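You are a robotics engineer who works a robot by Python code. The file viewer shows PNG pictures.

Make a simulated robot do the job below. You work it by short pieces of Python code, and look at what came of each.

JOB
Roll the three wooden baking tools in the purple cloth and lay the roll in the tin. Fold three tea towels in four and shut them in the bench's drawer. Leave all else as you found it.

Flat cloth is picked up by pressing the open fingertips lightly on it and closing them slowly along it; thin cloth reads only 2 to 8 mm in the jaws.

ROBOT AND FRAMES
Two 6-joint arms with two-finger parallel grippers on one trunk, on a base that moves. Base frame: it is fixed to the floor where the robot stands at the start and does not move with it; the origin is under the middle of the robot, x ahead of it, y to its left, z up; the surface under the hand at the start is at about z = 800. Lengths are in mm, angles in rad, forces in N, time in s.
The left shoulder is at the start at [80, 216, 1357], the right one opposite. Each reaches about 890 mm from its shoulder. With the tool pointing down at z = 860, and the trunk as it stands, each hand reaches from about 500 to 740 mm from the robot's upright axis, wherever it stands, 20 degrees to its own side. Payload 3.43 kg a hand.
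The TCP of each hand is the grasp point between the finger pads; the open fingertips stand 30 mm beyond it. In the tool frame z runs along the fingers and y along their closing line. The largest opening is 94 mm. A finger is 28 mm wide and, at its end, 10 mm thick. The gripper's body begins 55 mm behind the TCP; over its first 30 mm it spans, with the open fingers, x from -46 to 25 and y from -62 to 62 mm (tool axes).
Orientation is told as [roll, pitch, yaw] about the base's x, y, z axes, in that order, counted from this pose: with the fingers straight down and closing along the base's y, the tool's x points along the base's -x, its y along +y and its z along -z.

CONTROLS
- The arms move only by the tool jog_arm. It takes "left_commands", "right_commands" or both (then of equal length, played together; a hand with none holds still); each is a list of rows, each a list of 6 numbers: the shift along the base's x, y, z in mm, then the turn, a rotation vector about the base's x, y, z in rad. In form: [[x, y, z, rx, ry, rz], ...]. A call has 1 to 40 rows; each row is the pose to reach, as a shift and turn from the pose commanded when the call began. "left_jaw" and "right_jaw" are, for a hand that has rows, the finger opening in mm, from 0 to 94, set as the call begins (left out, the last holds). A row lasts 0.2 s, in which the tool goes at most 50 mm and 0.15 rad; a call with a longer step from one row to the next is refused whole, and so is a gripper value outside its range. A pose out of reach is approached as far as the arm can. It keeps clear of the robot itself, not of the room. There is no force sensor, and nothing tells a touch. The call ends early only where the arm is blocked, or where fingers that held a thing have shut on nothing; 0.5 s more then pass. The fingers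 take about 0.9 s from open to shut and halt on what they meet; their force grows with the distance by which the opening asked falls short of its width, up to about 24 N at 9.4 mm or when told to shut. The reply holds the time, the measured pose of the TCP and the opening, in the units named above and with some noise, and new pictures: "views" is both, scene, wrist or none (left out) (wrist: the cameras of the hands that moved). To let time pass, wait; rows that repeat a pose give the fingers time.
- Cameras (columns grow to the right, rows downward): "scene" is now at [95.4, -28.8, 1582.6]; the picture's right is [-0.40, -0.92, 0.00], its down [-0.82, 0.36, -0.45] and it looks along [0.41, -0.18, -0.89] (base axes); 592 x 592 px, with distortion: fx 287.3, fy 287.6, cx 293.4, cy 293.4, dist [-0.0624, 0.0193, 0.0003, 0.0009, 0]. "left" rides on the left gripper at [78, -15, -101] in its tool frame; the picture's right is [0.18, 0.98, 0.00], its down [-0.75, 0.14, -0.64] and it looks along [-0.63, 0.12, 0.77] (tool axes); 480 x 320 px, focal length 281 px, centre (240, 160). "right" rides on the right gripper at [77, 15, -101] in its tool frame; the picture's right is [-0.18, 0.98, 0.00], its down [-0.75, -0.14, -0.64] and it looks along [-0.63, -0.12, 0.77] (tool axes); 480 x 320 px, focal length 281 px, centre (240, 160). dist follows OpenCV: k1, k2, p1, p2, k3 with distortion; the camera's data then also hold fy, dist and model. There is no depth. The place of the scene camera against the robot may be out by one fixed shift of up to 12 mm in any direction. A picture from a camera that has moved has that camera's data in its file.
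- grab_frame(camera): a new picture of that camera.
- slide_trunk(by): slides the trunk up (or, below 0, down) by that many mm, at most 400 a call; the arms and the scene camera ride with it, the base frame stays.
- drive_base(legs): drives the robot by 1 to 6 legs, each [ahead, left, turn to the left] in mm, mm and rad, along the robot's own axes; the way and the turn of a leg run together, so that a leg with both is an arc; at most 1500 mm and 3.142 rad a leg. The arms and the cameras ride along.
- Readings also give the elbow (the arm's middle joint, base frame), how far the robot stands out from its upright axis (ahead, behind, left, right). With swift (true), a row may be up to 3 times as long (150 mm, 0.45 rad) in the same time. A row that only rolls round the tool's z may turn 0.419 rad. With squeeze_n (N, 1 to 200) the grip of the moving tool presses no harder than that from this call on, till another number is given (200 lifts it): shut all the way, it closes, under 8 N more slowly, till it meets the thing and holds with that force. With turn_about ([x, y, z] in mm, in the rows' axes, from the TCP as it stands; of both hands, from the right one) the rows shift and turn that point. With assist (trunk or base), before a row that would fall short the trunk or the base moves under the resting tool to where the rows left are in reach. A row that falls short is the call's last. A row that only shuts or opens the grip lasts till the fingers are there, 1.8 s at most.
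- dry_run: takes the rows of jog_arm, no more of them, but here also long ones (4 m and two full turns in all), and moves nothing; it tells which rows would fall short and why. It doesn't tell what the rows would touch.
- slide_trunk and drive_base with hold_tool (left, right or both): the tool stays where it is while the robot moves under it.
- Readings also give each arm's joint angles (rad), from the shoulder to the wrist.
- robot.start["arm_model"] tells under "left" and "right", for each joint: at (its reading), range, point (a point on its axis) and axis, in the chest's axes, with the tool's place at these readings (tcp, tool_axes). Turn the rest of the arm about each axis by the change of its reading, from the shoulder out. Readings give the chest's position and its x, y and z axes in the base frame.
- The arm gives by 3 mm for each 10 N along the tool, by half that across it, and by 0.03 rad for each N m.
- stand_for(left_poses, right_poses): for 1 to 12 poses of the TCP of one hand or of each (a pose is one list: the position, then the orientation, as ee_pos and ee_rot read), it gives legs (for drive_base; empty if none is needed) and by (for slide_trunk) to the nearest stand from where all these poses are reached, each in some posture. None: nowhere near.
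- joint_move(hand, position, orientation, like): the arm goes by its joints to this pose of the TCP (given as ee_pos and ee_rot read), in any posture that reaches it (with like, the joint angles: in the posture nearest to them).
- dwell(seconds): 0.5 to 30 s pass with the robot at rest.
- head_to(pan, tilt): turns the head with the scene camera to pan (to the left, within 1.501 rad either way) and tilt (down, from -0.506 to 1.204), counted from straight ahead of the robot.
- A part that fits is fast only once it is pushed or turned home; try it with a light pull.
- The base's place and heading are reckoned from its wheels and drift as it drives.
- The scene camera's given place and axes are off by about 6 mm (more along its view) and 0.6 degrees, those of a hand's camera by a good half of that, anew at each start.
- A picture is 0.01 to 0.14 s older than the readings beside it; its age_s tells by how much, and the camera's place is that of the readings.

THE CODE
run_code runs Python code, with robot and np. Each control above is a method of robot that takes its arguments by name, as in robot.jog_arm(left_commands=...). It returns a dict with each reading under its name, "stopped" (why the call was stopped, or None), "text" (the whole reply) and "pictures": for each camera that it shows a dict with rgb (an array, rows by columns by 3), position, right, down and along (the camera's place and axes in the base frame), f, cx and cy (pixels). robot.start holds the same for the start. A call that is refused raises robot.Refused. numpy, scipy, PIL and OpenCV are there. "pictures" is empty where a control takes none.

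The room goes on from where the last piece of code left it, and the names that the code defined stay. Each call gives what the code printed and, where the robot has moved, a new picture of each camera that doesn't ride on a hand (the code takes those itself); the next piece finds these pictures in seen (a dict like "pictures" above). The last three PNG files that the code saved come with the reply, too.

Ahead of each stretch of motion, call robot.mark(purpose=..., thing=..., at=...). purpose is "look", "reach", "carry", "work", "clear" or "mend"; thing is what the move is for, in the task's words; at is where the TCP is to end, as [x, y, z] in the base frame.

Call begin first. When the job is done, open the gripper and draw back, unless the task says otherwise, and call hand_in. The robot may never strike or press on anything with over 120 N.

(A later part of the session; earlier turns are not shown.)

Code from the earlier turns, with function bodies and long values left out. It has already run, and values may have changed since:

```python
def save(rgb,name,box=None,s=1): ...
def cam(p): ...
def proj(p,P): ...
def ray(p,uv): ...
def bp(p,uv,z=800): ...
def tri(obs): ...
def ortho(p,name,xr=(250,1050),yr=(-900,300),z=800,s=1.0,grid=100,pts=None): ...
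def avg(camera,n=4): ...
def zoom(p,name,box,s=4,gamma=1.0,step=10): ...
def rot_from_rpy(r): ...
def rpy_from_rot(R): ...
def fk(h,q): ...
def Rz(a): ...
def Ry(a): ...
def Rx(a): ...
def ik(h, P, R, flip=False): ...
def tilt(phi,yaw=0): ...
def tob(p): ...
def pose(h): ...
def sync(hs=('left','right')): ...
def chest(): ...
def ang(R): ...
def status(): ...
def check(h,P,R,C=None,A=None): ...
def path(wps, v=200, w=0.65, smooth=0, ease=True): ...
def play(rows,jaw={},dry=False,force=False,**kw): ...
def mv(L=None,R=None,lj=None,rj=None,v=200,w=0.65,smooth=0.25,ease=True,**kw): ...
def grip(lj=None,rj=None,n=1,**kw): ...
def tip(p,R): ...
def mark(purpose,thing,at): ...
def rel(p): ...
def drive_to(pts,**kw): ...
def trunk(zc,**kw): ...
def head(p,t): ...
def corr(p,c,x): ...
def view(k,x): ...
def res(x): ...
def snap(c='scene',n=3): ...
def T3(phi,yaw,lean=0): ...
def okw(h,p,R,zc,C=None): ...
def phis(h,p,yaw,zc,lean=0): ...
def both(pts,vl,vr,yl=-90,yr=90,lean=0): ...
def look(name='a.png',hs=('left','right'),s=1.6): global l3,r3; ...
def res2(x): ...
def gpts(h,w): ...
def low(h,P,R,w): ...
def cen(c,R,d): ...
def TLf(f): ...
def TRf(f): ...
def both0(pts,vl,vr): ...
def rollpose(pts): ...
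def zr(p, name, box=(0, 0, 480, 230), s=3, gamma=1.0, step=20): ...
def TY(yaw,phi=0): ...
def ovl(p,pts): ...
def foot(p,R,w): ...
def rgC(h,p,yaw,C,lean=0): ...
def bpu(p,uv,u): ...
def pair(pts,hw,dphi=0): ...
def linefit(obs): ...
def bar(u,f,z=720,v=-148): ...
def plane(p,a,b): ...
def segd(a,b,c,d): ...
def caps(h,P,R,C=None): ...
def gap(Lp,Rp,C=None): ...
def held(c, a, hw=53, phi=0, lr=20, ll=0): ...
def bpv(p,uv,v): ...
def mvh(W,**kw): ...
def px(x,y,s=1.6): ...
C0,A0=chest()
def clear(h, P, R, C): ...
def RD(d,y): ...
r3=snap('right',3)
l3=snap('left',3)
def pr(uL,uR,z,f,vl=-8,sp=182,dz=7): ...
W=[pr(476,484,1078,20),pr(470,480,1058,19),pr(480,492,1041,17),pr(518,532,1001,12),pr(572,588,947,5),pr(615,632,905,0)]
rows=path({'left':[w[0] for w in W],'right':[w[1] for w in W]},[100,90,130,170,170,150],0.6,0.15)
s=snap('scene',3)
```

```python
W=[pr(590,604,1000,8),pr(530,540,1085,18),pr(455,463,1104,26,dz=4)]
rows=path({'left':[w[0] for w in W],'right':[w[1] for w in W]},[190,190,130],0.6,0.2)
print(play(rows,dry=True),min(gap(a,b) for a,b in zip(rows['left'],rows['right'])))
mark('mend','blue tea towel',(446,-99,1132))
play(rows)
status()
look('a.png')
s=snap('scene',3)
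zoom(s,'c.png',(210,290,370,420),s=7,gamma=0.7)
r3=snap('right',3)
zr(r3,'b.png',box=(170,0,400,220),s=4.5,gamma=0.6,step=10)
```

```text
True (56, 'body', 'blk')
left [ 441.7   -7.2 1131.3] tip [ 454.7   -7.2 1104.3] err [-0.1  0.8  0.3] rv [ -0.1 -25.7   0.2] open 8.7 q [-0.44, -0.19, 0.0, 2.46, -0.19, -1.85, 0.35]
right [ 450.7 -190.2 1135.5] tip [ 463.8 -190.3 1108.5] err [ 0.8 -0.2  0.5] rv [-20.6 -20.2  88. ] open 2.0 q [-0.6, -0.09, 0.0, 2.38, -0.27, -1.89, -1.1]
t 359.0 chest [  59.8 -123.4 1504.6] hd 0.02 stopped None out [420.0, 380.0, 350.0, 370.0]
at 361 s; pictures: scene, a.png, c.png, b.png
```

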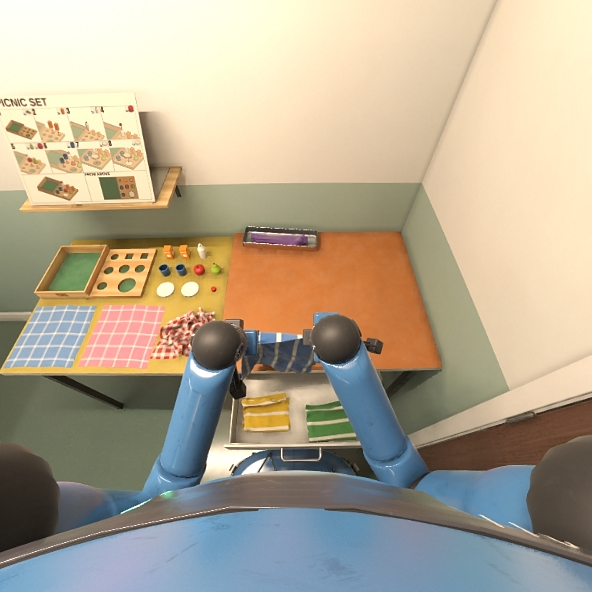

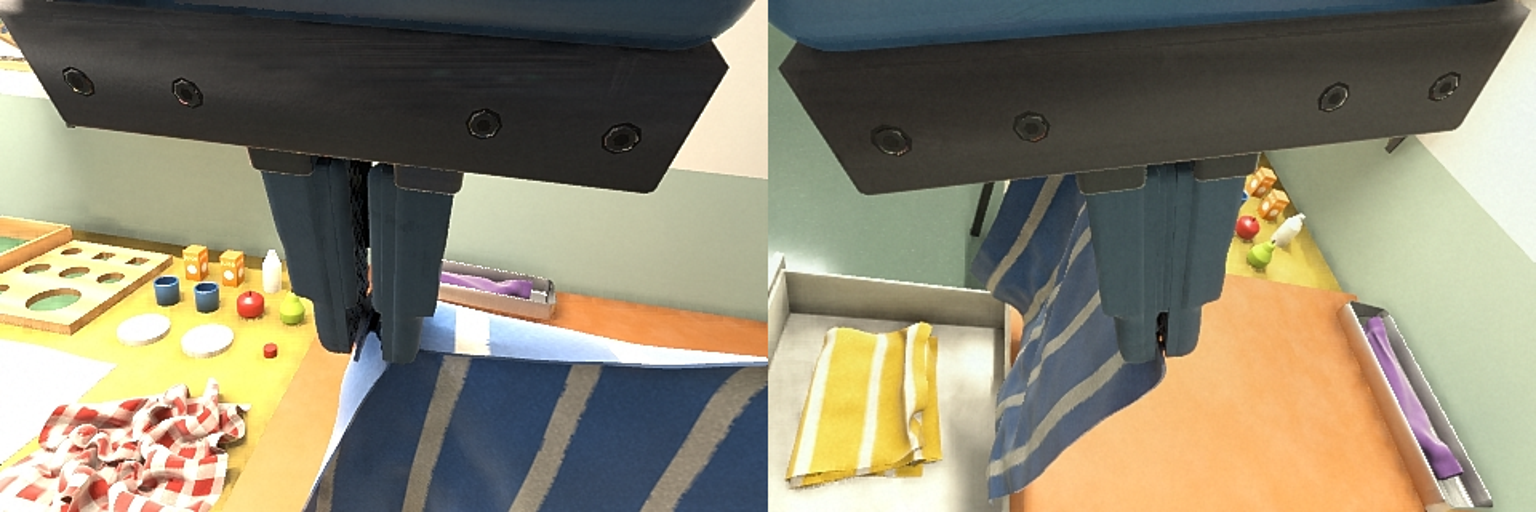

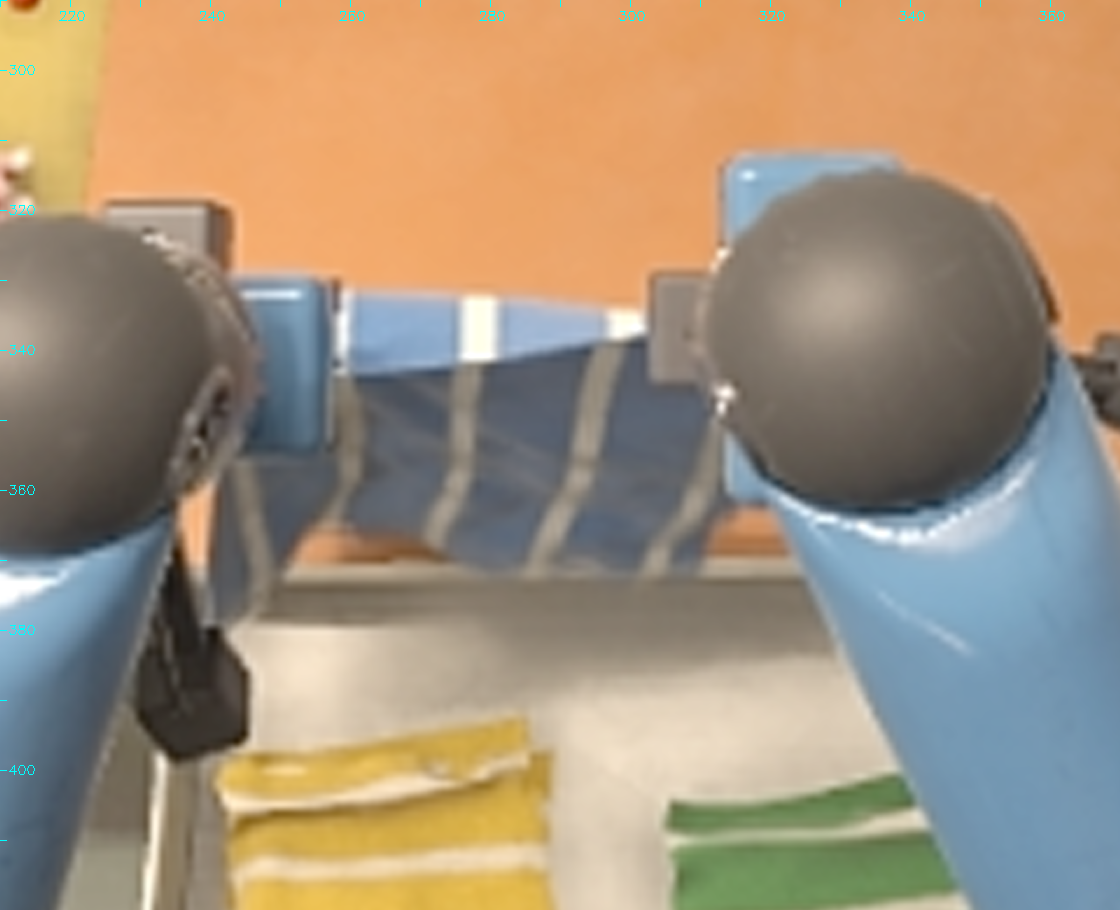

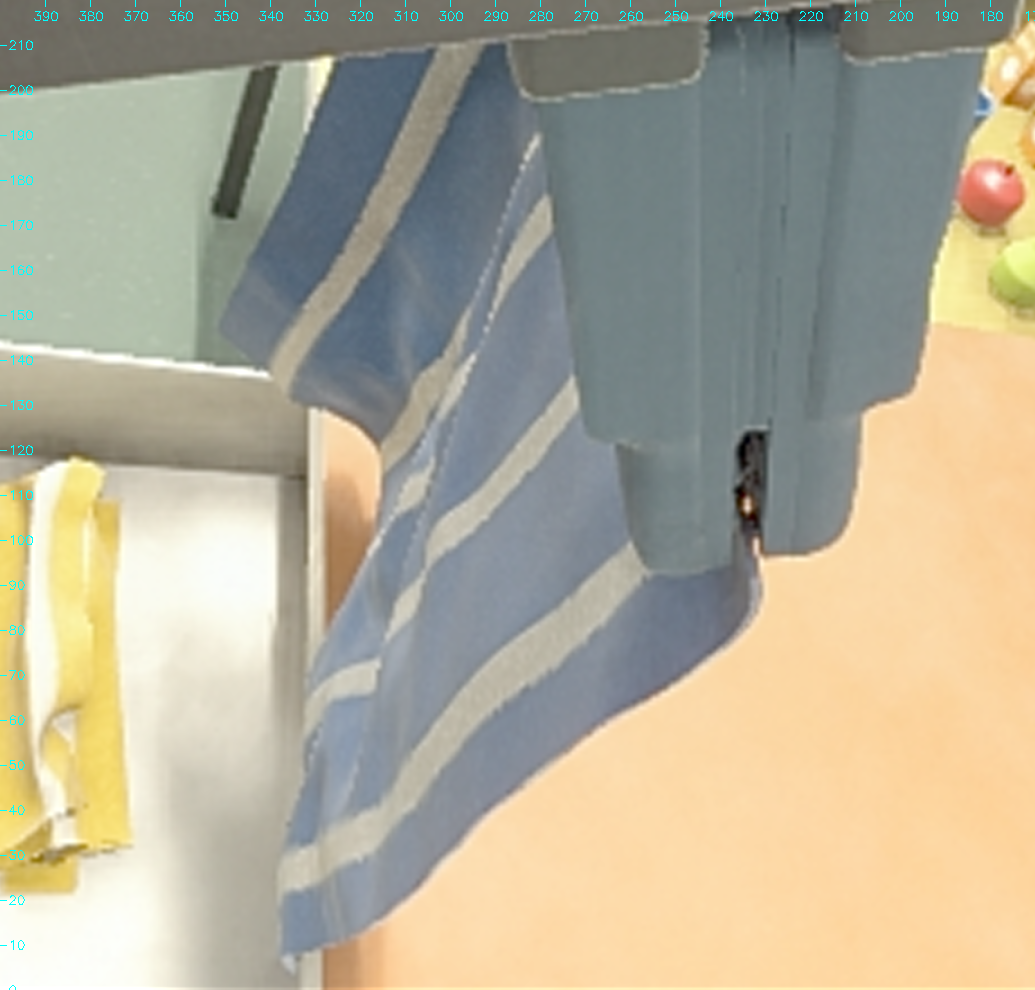

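```python
print('C',tri([(r3,np.array([[337,6.]])),(s,np.array([[309.5,372]]))]))
print('s5',tri([(r3,np.array([[337.5,25.]])),(s,np.array([[303,372]]))]))
print('s1',tri([(r3,np.array([[337.5,134.]])),(s,np.array([[246.5,376]]))]))
print('s2',tri([(r3,np.array([[315,118.]])),(s,np.array([[257.5,365]]))]))
print('D',tri([(r3,np.array([[351,147.]])),(s,np.array([[239.5,379]]))]))
for z in (800,820,840,860):
    print(z,bp(r3,np.array([[337,6.],[337.5,25],[315,118],[337.5,134],[351,147]]),z)[:,:2].round().tolist())
    print('   ',bp(s,np.array([[309.5,372],[303,372],[257.5,365],[246.5,376],[239.5,379]]),z)[:,:2].round().tolist())
print(bp(r3,np.array([[328,60.],[329,110],[327,10]]),800).round(),bp(s,np.array([[270,370.3],[320,370]]),800).round())
```

```text
C (array([ 465. , -175. ,  850.8]), [0.6, 0.6])
s5 (array([ 463.5, -154.8,  854.4]), [1.1, 1.1])
s1 (array([460.8,  23.2, 830.7]), [0.8, 0.8])
s2 (array([494.5, -10.4, 839.2]), [1.5, 1.5])
D (array([442.1,  40.5, 842.3]), [4.7, 4.7])
800 [[474.0, -162.0], [473.0, -138.0], [507.0, 17.0], [467.0, 47.0], [443.0, 72.0]]
    [[482.0, -178.0], [483.0, -156.0], [507.0, -6.0], [470.0, 28.0], [460.0, 50.0]]
820 [[470.0, -167.0], [469.0, -145.0], [501.0, 3.0], [463.0, 32.0], [440.0, 56.0]]
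    [[476.0, -177.0], [476.0, -156.0], [500.0, -8.0], [463.0, 25.0], [454.0, 46.0]]
840 [[466.0, -172.0], [465.0, -151.0], [496.0, -10.0], [460.0, 17.0], [438.0, 40.0]]
    [[469.0, -175.0], [469.0, -155.0], [493.0, -11.0], [457.0, 21.0], [448.0, 42.0]]
860 [[463.0, -178.0], [461.0, -157.0], [490.0, -24.0], [456.0, 2.0], [436.0, 24.0]]
    [[463.0, -174.0], [463.0, -154.0], [485.0, -13.0], [451.0, 18.0], [441.0, 39.0]]
[[ 485.  -89.  800.]
 [ 482.   -2.  800.]
 [ 487. -158.  800.]] [[ 489.  -48.  800.]
 [ 489. -213.  800.]]
at 361 s; pictures: none, as the robot has not moved
```

```python
k=dict(sp=183,dz=0)
W=[pr(434,444,1088,24,**k),pr(436,447,1034,18,**k),pr(500,512,1028,14,**k),pr(560,573,1015,10,**k),pr(598,612,993,7,**k)]
rows=path({'left':[w[0] for w in W],'right':[w[1] for w in W]},[80,100,110,110,100],0.6,0.2)
print(play(rows,dry=True),min(gap(a,b) for a,b in zip(rows['left'],rows['right'])))
mark('work','blue tea towel',(602,-99,1023))
play(rows)
status()
look('a.png')
s=snap('scene',3)
ortho(s,'b.png',xr=(450,800),yr=(-300,130),z=802,s=2.2,grid=50)
```

```text
True (57, 'body', 'blk')
left [ 593.4   -7.6 1023.3] tip [597.1  -7.6 993.5] err [-1.   0.4  0.5] rv [ 0.1 -7.1  0.3] open 8.7 q [-0.23, 0.25, 0.0, 1.63, -0.03, -1.77, 0.23]
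right [ 608.5 -190.7 1023.4] tip [ 612.2 -190.7  993.6] err [0.2 0.3 0.6] rv [-5.6 -5.6 89.8] open 2.0 q [-0.32, 0.33, 0.0, 1.52, -0.04, -1.74, -1.25]
t 364.7 chest [  59.4 -123.3 1504.6] hd 0.02 stopped None out [590.0, 380.0, 350.0, 370.0]
at 365 s; pictures: scene, a.png, b.png
```

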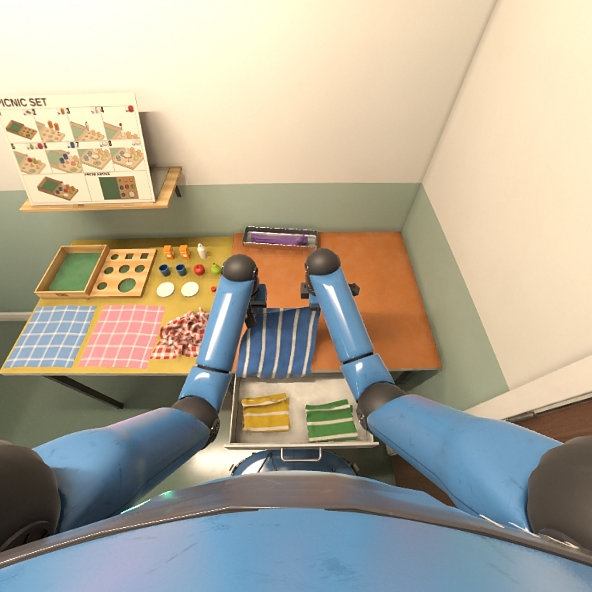

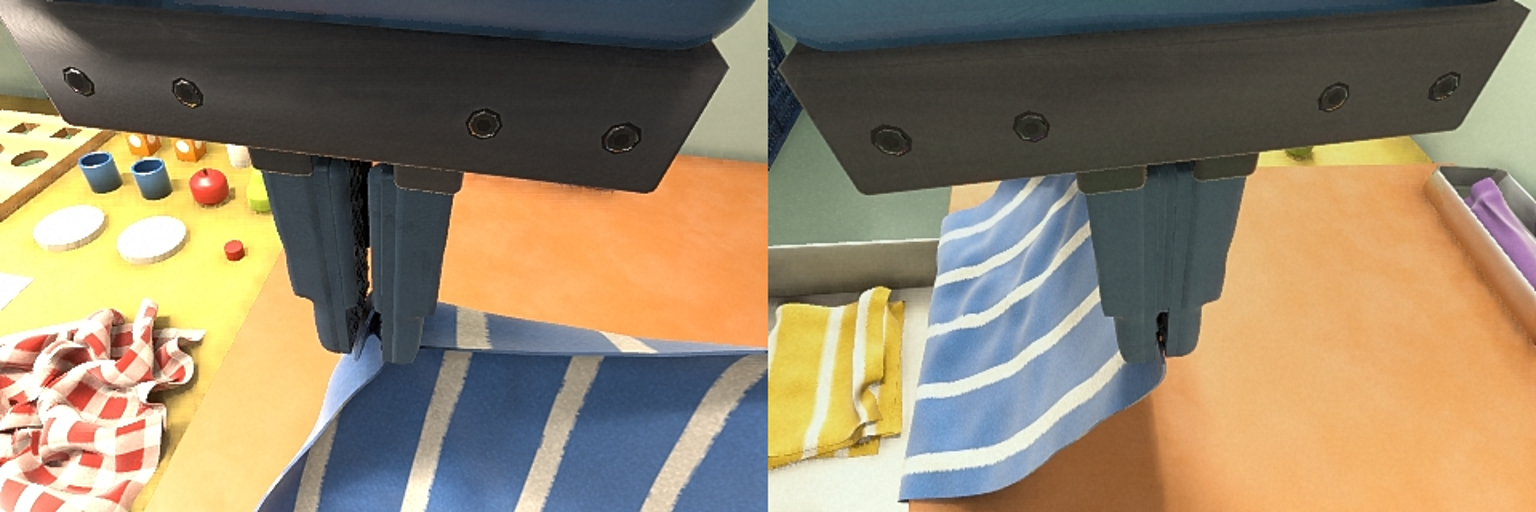

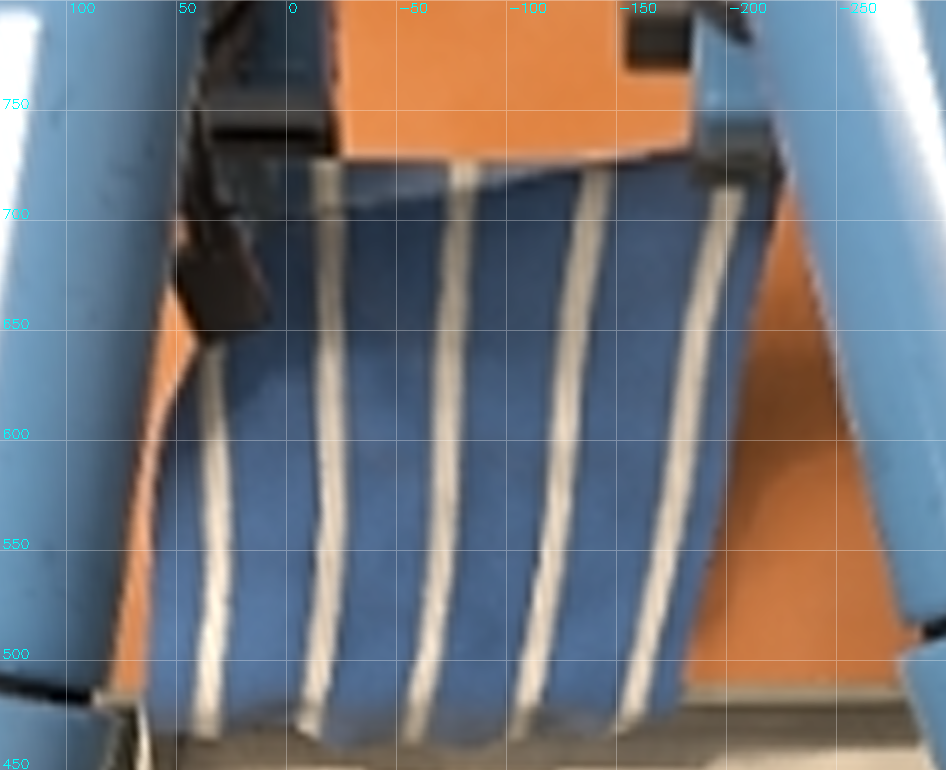

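```python
W=[pr(625,639,998,5,vl=6,**k),pr(650,664,1000,3,vl=16,**k)]
mark('work','blue tea towel',(655,-76,1030))
mvh(W,v=70)
status()
look('a.png')
s=snap('scene',3)
ortho(s,'b.png',xr=(450,800),yr=(-300,130),z=802,s=2.2,grid=50)
```

```text
left [ 647.7   16.  1030.8] tip [ 649.2   16.  1000.8] err [-0.8 -0.   0.8] rv [ 0.  -3.   0.3] open 8.7 q [-0.15, 0.44, 0.0, 1.39, -0.01, -1.77, 0.16]
right [ 662.4 -166.6 1030.5] tip [ 664.2 -166.6 1000.6] err [0.  0.4 0.5] rv [-2.7 -2.5 89.9] open 2.0 q [-0.33, 0.55, 0.0, 1.2, -0.02, -1.7, -1.25]
t 366.6 chest [  59.5 -123.4 1504.6] hd 0.02 stopped None out [650.0, 380.0, 350.0, 370.0]
at 367 s; pictures: scene, a.png, b.png
```

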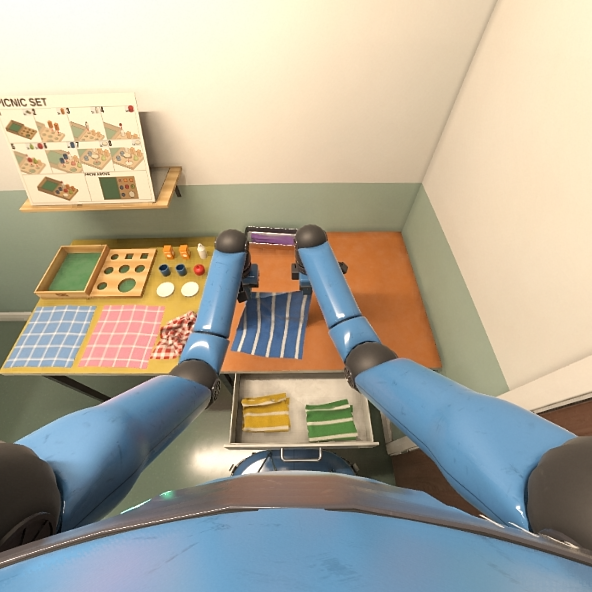

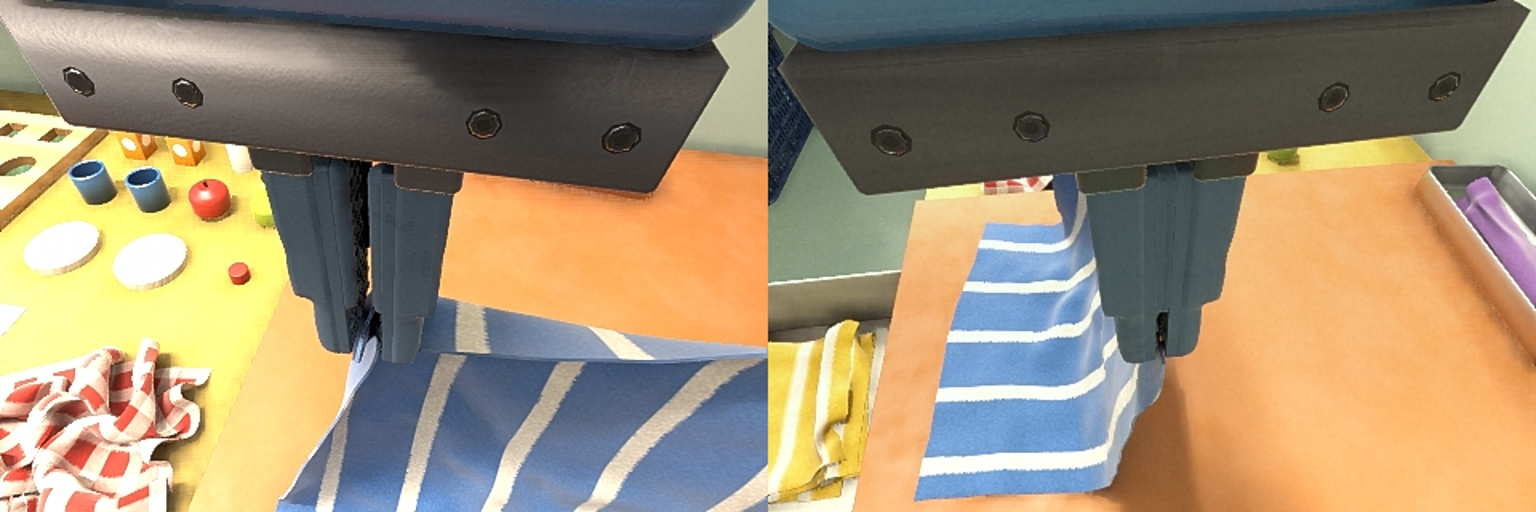

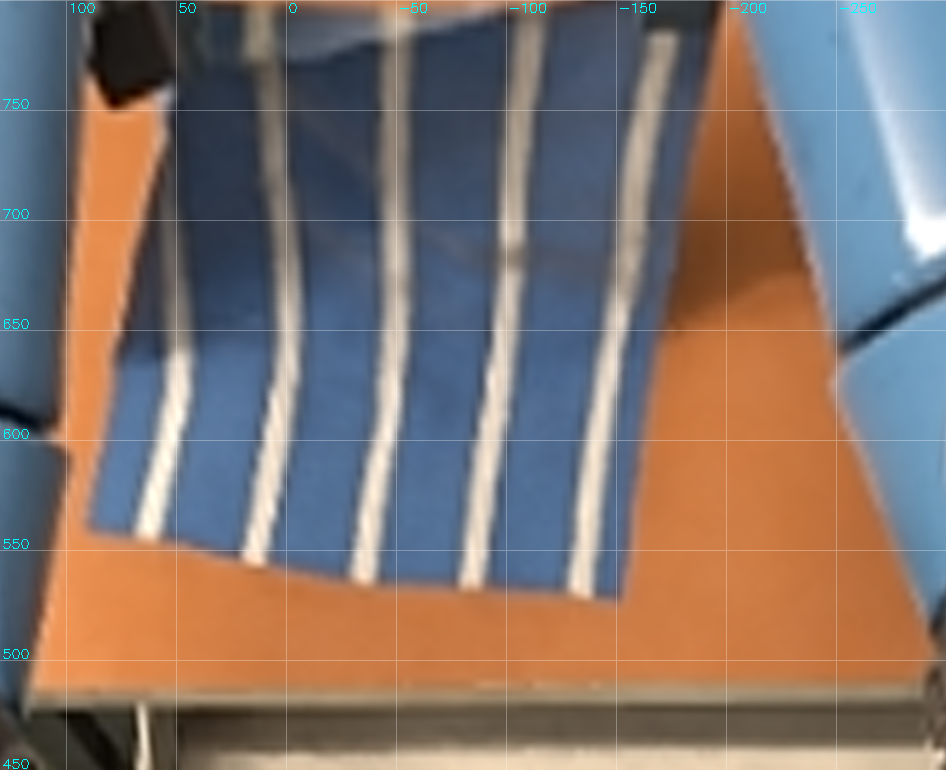

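```python
def p2(L,R,f,fr=None,yw=-7):
    fr=f if fr is None else fr
    return tip(L,TY(yw,f)),tip(R,Rz(np.radians(yw))@T3(fr,90))
W=[p2((666,25,952),(662,-157,954),1,yw=-4),p2((667,28,908),(658,-154,912),0),p2((630,33,869),(614,-149,871),6,8),p2((592,39,835),(571,-143,837),12,16),p2((570,42,817),(547,-139.5,818),16,20)]
rows=path({'left':[w[0] for w in W],'right':[w[1] for w in W]},[110,110,120,120,100],0.6,0.15)
print(play(rows,dry=True),min(gap(a,b) for a,b in zip(rows['left'],rows['right'])))
mark('work','blue tea towel',(550,-49,845))
play(rows)
status()
look('a.png')
s=snap('scene',3)
ortho(s,'b.png',xr=(450,800),yr=(-300,130),z=802,s=2.2,grid=50)
```

```text
True (56, 'body', 'blk')
left [561.9  43.4 846. ] tip [570.1  42.4 817.2] err [0.1 0.4 0.2] rv [ -0.9 -16.   -7. ] open 8.7 q [-0.12, 0.08, 0.0, 1.28, 0.0, -1.08, -0.01]
right [ 537.7 -138.1  846.7] tip [ 547.8 -139.3  818.5] err [0.8 0.2 0.5] rv [-16.3 -14.6  81.9] open 2.0 q [-0.56, 0.15, 0.0, 1.18, -0.25, -1.07, -0.78]
t 370.5 chest [  59.5 -123.3 1504.6] hd 0.02 stopped None out [530.0, 380.0, 350.0, 370.0]
at 371 s; pictures: scene, a.png, b.png
```

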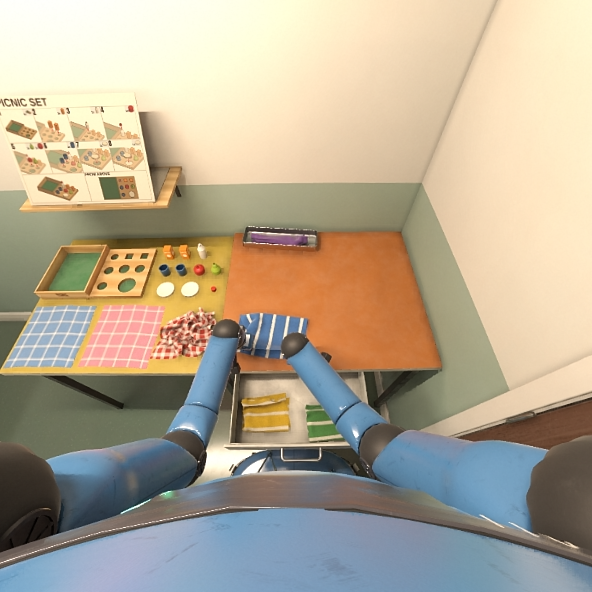

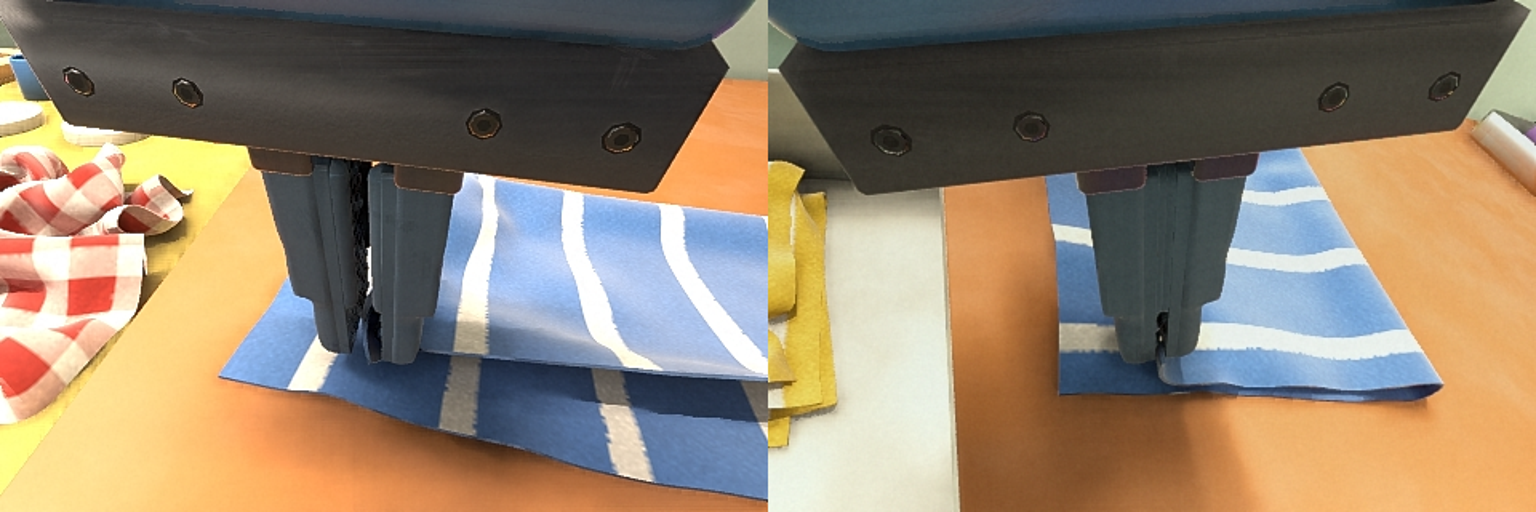

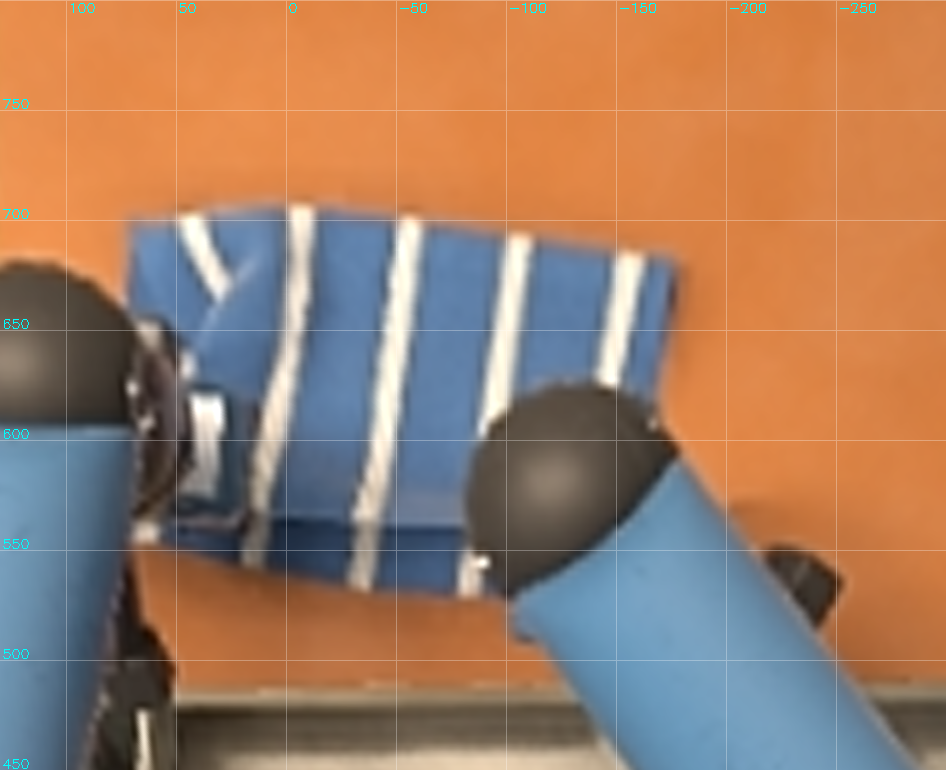

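```python
print('bottom',bp(l3,np.array([px(220,376),px(305,391),px(458,434),px(632,478)]),801).round())
for z in (808,814,820): print(z,'top',bp(l3,np.array([px(472,355),px(640,367),px(760,379)]),z)[:,:2].round().tolist())
print(tri([(l3,np.array([px(640,367)])),(s,proj(s,np.array([[562,-36,802.]])))]))
print('right bottom',bp(r3,np.array([px(1059,393),px(1058,338),px(1055,232)]),801).round(),'crease',bp(r3,np.array([px(1443,385)]),808).round())
zr(r3,'a.png',box=(170,50,320,150),s=7,gamma=0.6,step=10)
```

```text
bottom [[558.  95. 801.]
 [554.  65. 801.]
 [542.  16. 801.]
 [532. -33. 801.]]
808 top [[569.0, 10.0], [569.0, -48.0], [567.0, -87.0]]
814 top [[563.0, 11.0], [563.0, -43.0], [561.0, -80.0]]
820 top [[557.0, 13.0], [557.0, -38.0], [556.0, -74.0]]
(array([554.6, -37.4, 821.6]), [0.9, 0.9])
right bottom [[ 518. -151.  801.]
 [ 522. -130.  801.]
 [ 530.  -78.  801.]] crease [[ 687. -176.  808.]]
at 371 s; pictures: a.png
```

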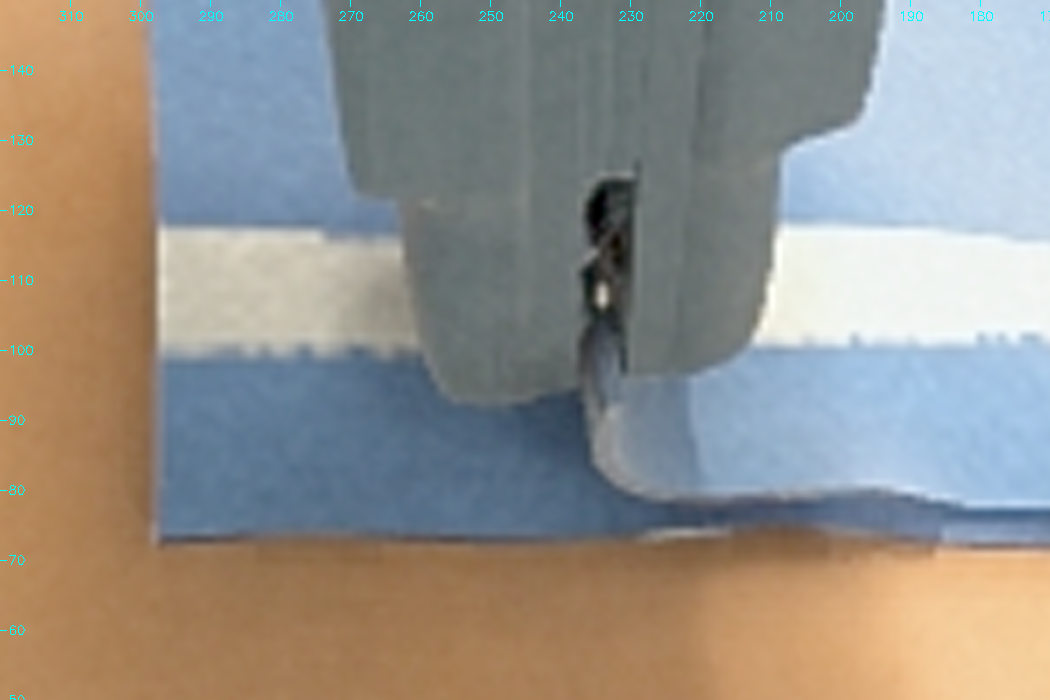

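```python
mark('work','blue tea towel',(535,-47,840))
mvh([p2((554,44,811),(534,-137.5,811),16,20)],v=50)
mark('clear','blue tea towel',(535,-50,900))
grip(36,20,n=3)
mvh([p2((552,45,828),(528,-137,828),16,20),p2((548,48,880),(525,-145,880),14,18,yw=-7)],v=140)
status()
look('a.png')
s=snap('scene',3)
ortho(s,'b.png',xr=(450,800),yr=(-300,130),z=802,s=2.2,grid=50)
```

```text
left [540.8  49.5 910.1] tip [548.   48.6 881. ] err [-0.   0.6  1. ] rv [ -1.  -14.1  -7. ] open 35.6 q [-0.1, -0.0, 0.0, 1.59, 0.01, -1.34, -0.02]
right [ 516.1 -144.1  908.9] tip [ 525.3 -145.2  880.4] err [ 0.3 -0.2  0.4] rv [-14.7 -13.2  82.2] open 19.9 q [-0.57, 0.05, 0.0, 1.51, -0.21, -1.32, -0.84]
t 374.3 chest [  59.4 -123.3 1504.6] hd 0.02 stopped None out [510.0, 380.0, 350.0, 370.0]
at 374 s; pictures: scene, a.png, b.png
```

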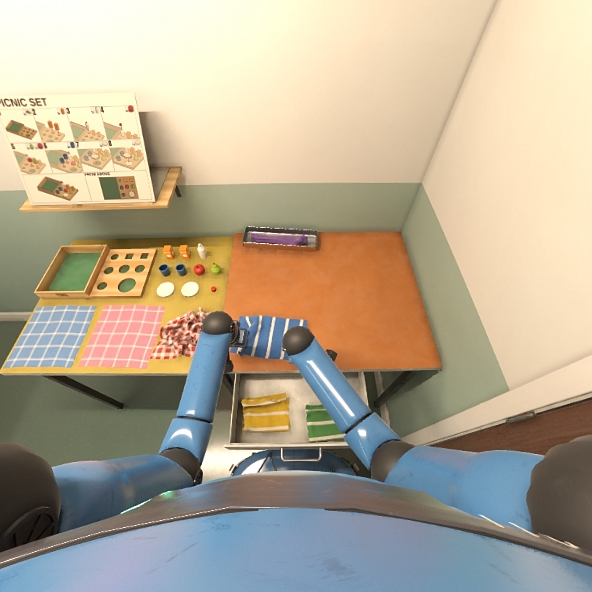

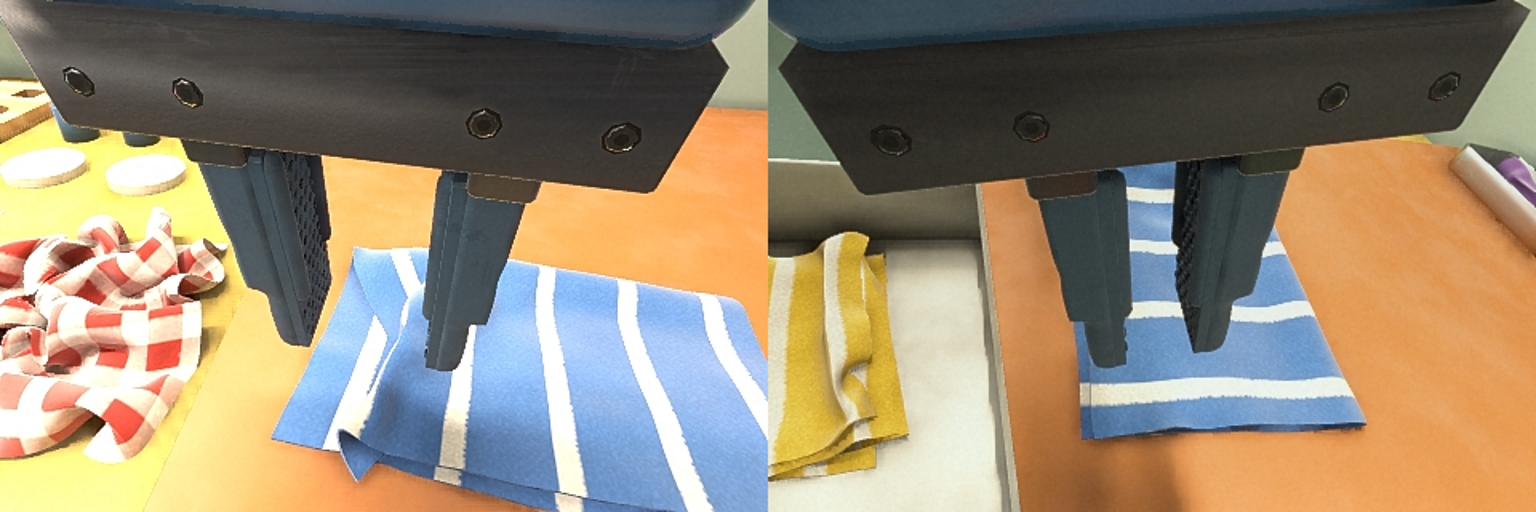

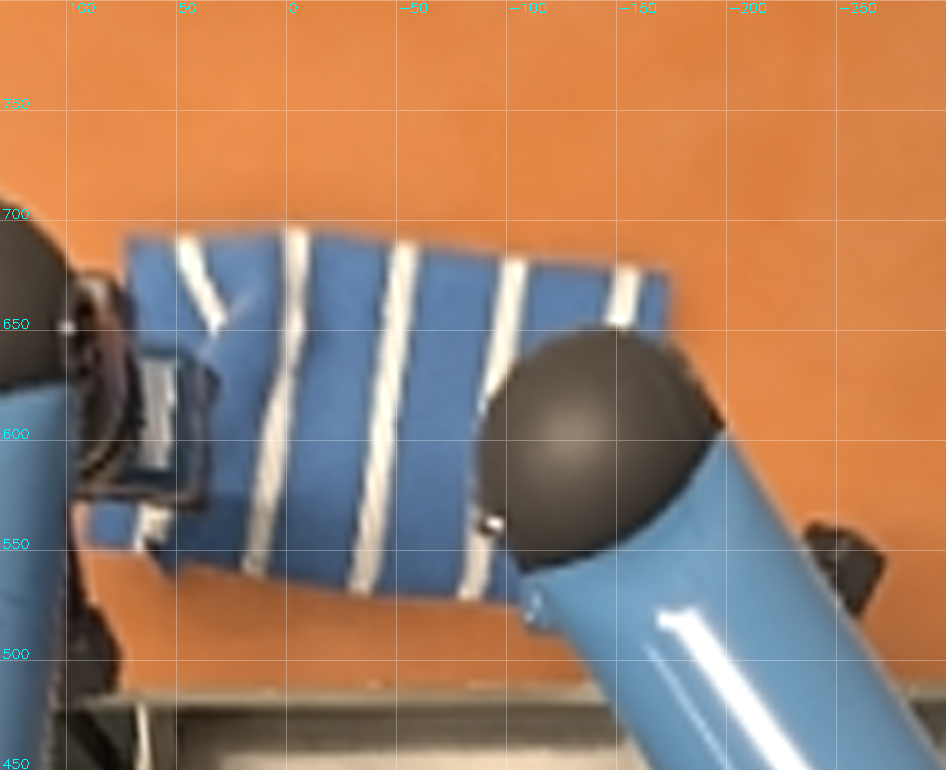

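```python
l3=snap('left',4);r3=snap('right',4)
zr(l3,'a.png',box=(180,0,330,180),s=6,gamma=0.8,step=10)
ortho(l3,'b.png',xr=(510,720),yr=(-20,120),z=803,s=5,grid=20)
ortho(r3,'c.png',xr=(490,700),yr=(-200,-60),z=802,s=4.5,grid=20)
```

```text
at 374 s; pictures: a.png, b.png, c.png
```

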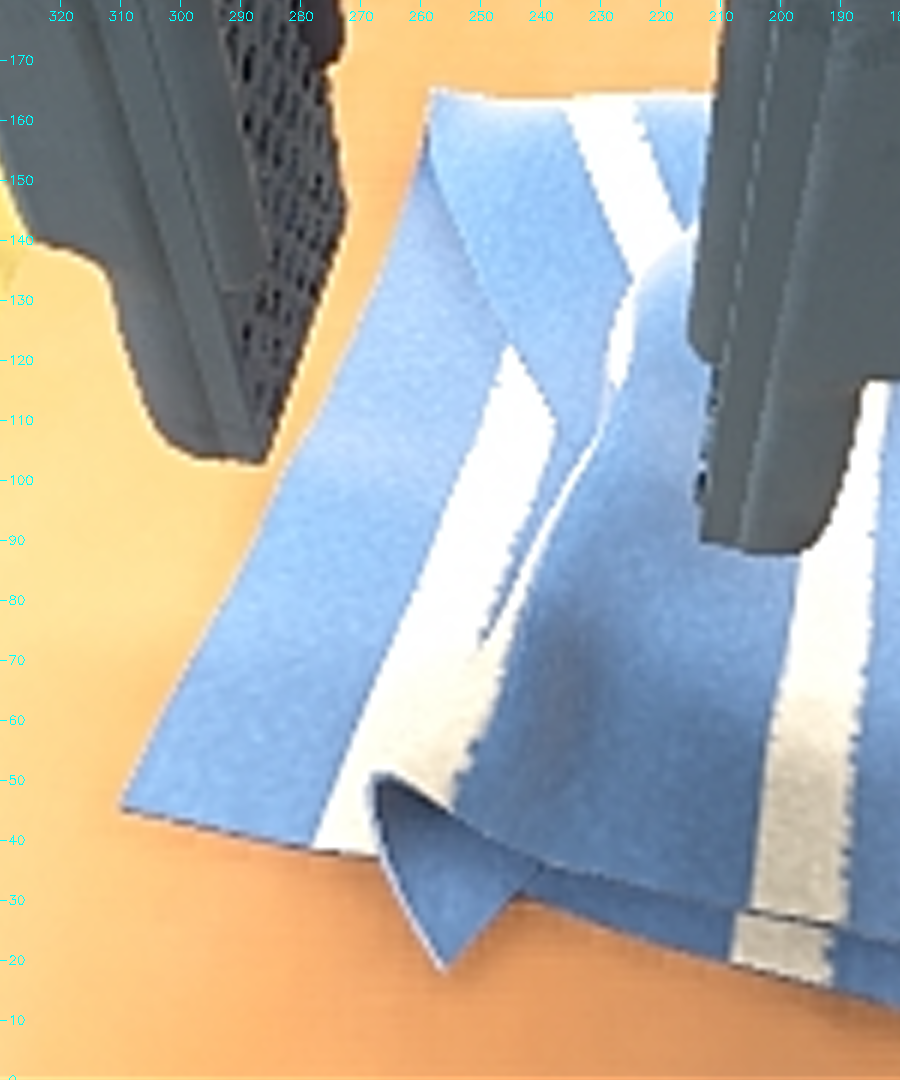

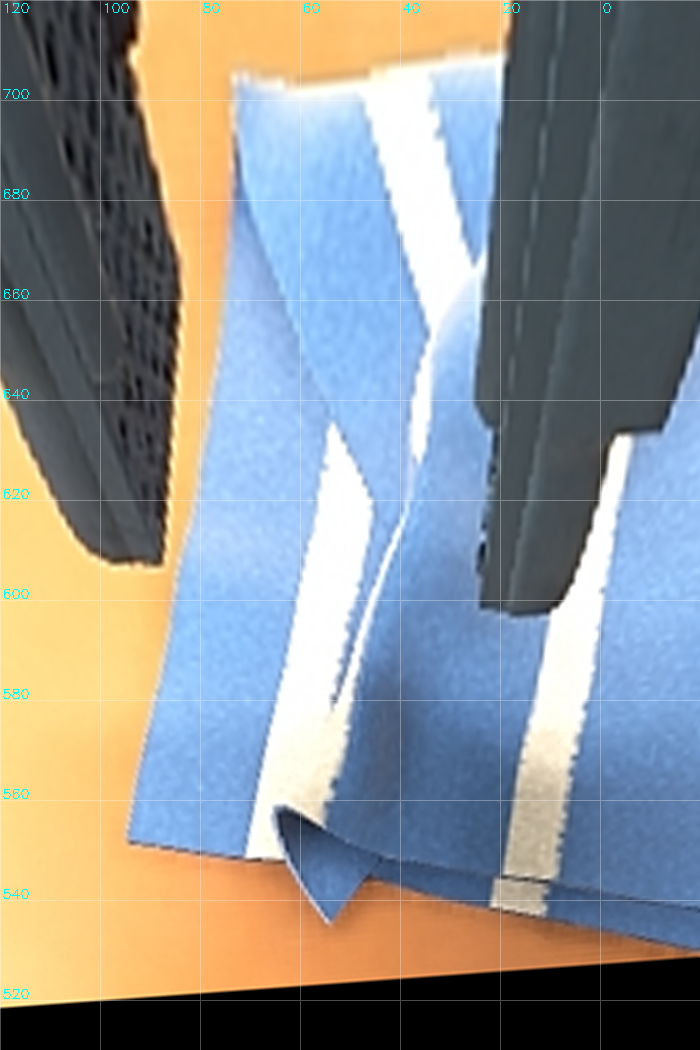

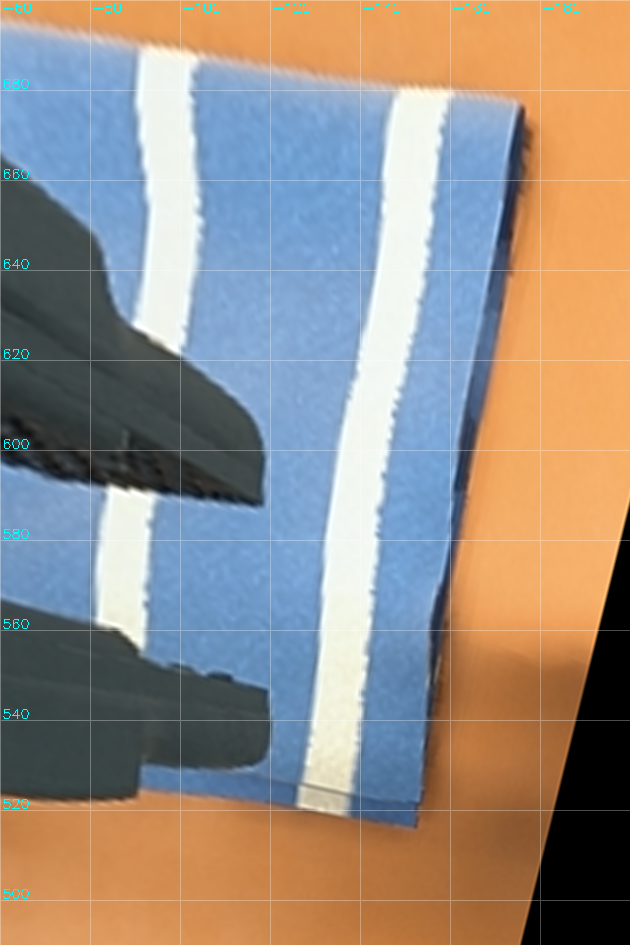

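```python
for zc in (1370,1380,1390):
  Cc=np.array([C0[0],C0[1],zc])
  for tl in (20,24):
   for yr in (-8,-4):
    RLb=Rx(np.radians(-0.3))@TY(-8,-6.5)@Rz(np.pi); RLb=Rx(np.radians(-0.3))@Rz(np.radians(-8))@T3(-6.5,-180)
    RRb=TY(yr,tl)
    ok=okw('left',(645,-146,801),RLb,zc)
    try: print(zc,tl,yr,ok,check('left',*tip((645,-146,801),RLb),Cc,A0)[1].round(2)[[3,6]],[gap(tip((645,-146+dv,z),RLb),tip((542,-131+dv,z+3),RRb),Cc)[0] for dv,z in((0,835),(0,801),(14,801),(14,835))])
    except Exception as e: print(zc,tl,'x')
```

```text
1370 20 -8 True [ 0.6 -2.9] [-12, 9, 1, -19]
1370 20 -4 True [ 0.6 -2.9] [-8, 12, 4, -14]
1370 24 -8 True [ 0.6 -2.9] [-4, 20, 11, -10]
1370 24 -4 True [ 0.6 -2.9] [1, 23, 15, -6]
1380 20 -8 True [ 0.5 -2.9] [-7, 18, 9, -14]
1380 20 -4 True [ 0.5 -2.9] [-3, 21, 12, -10]
1380 24 -8 True [ 0.5 -2.9] [2, 31, 20, -5]
1380 24 -4 True [ 0.5 -2.9] [6, 33, 24, -1]
1390 20 x
1390 20 x
1390 24 x
1390 24 x
at 374 s; pictures: none, as the robot has not moved
```

```python
Cc=np.array([C0[0],C0[1],1382.])
print(okw('left',(645,-146,801),RLb,1382))
for tl in (24,27,30):
   for yr in (-3,0,4):
    RRb=TY(yr,tl)
    print(tl,yr,[gap(tip((645,-146+dv,zl),RLb),tip((ur,-131+dv,zr_),RRb),Cc)[0] for dv,zl,zr_,ur in((0,838,830,530),(0,801,805,541),(14,801,805,541),(14,836,836,541))],clear('right',*tip((541,-131,805),RRb),Cc)[0])
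```

```text
True
24 -3 [19, 36, 26, 3] (73, 'body', 'bench')
24 0 [22, 38, 29, 7] (73, 'body', 'bench')
24 4 [26, 41, 32, 11] (73, 'body', 'bench')
27 -3 [27, 46, 35, 11] (71, 'body', 'bench')
27 0 [31, 48, 38, 15] (71, 'body', 'bench')
27 4 [35, 51, 41, 19] (71, 'body', 'bench')
30 -3 [35, 56, 45, 19] (68, 'body', 'bench')
30 0 [39, 58, 47, 23] (68, 'body', 'bench')
30 4 [44, 62, 51, 28] (68, 'body', 'bench')
at 374 s; pictures: none, as the robot has not moved
```

```python
RRb=TY(-2,26)
Lw=[tip((590,35,925),T3(6,-66)),tip((628,-45,955),T3(-2,-130)),tip((645,-146,961),RLb)]
Rw=[tip((520,-160,915),T3(20,52)),tip((520,-160,945),T3(24,22)),tip((528,-134,953),RRb)]
rows=path({'left':Lw,'right':Rw},220,0.72,0.25)
g=[gap(a,b) for a,b in zip(rows['left'],rows['right'])];print(min(g),play(rows,dry=True))
if min(g)[0]>10:
    mark('reach','blue tea towel',(648,-146,868))
    play(rows,{'left':36,'right':36})
    trunk(1382)
    status()
    look('a.png')
    ortho(r3,'b.png',xr=(490,700),yr=(-200,-60),z=802,s=4.5,grid=20)
    ortho(l3,'c.png',xr=(490,700),yr=(-200,-60),z=803,s=4.5,grid=20)
```

```text
(28, 'fore', 'wrist') True
left [ 648.3 -145.7  869.5] tip [ 645.  -145.4  839.7] err [0. 0. 0.] rv [  9.5  -0.2 171.8] open 35.6 q [-0.42, 0.73, 0.0, 0.75, 0.04, -1.59, -2.86]
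right [ 515.4 -133.6  858.7] tip [ 528.5 -134.1  831.7] err [0. 0. 0.] rv [ -0.6 -25.9  -2.1] open 35.8 q [-0.63, -0.0, 0.0, 1.76, -0.28, -1.4, 0.66]
t 381.8 chest [  59.3 -123.4 1382.1] hd 0.02 stopped None out [710.0, 380.0, 350.0, 370.0]
at 382 s; pictures: scene, a.png, b.png, c.png
```

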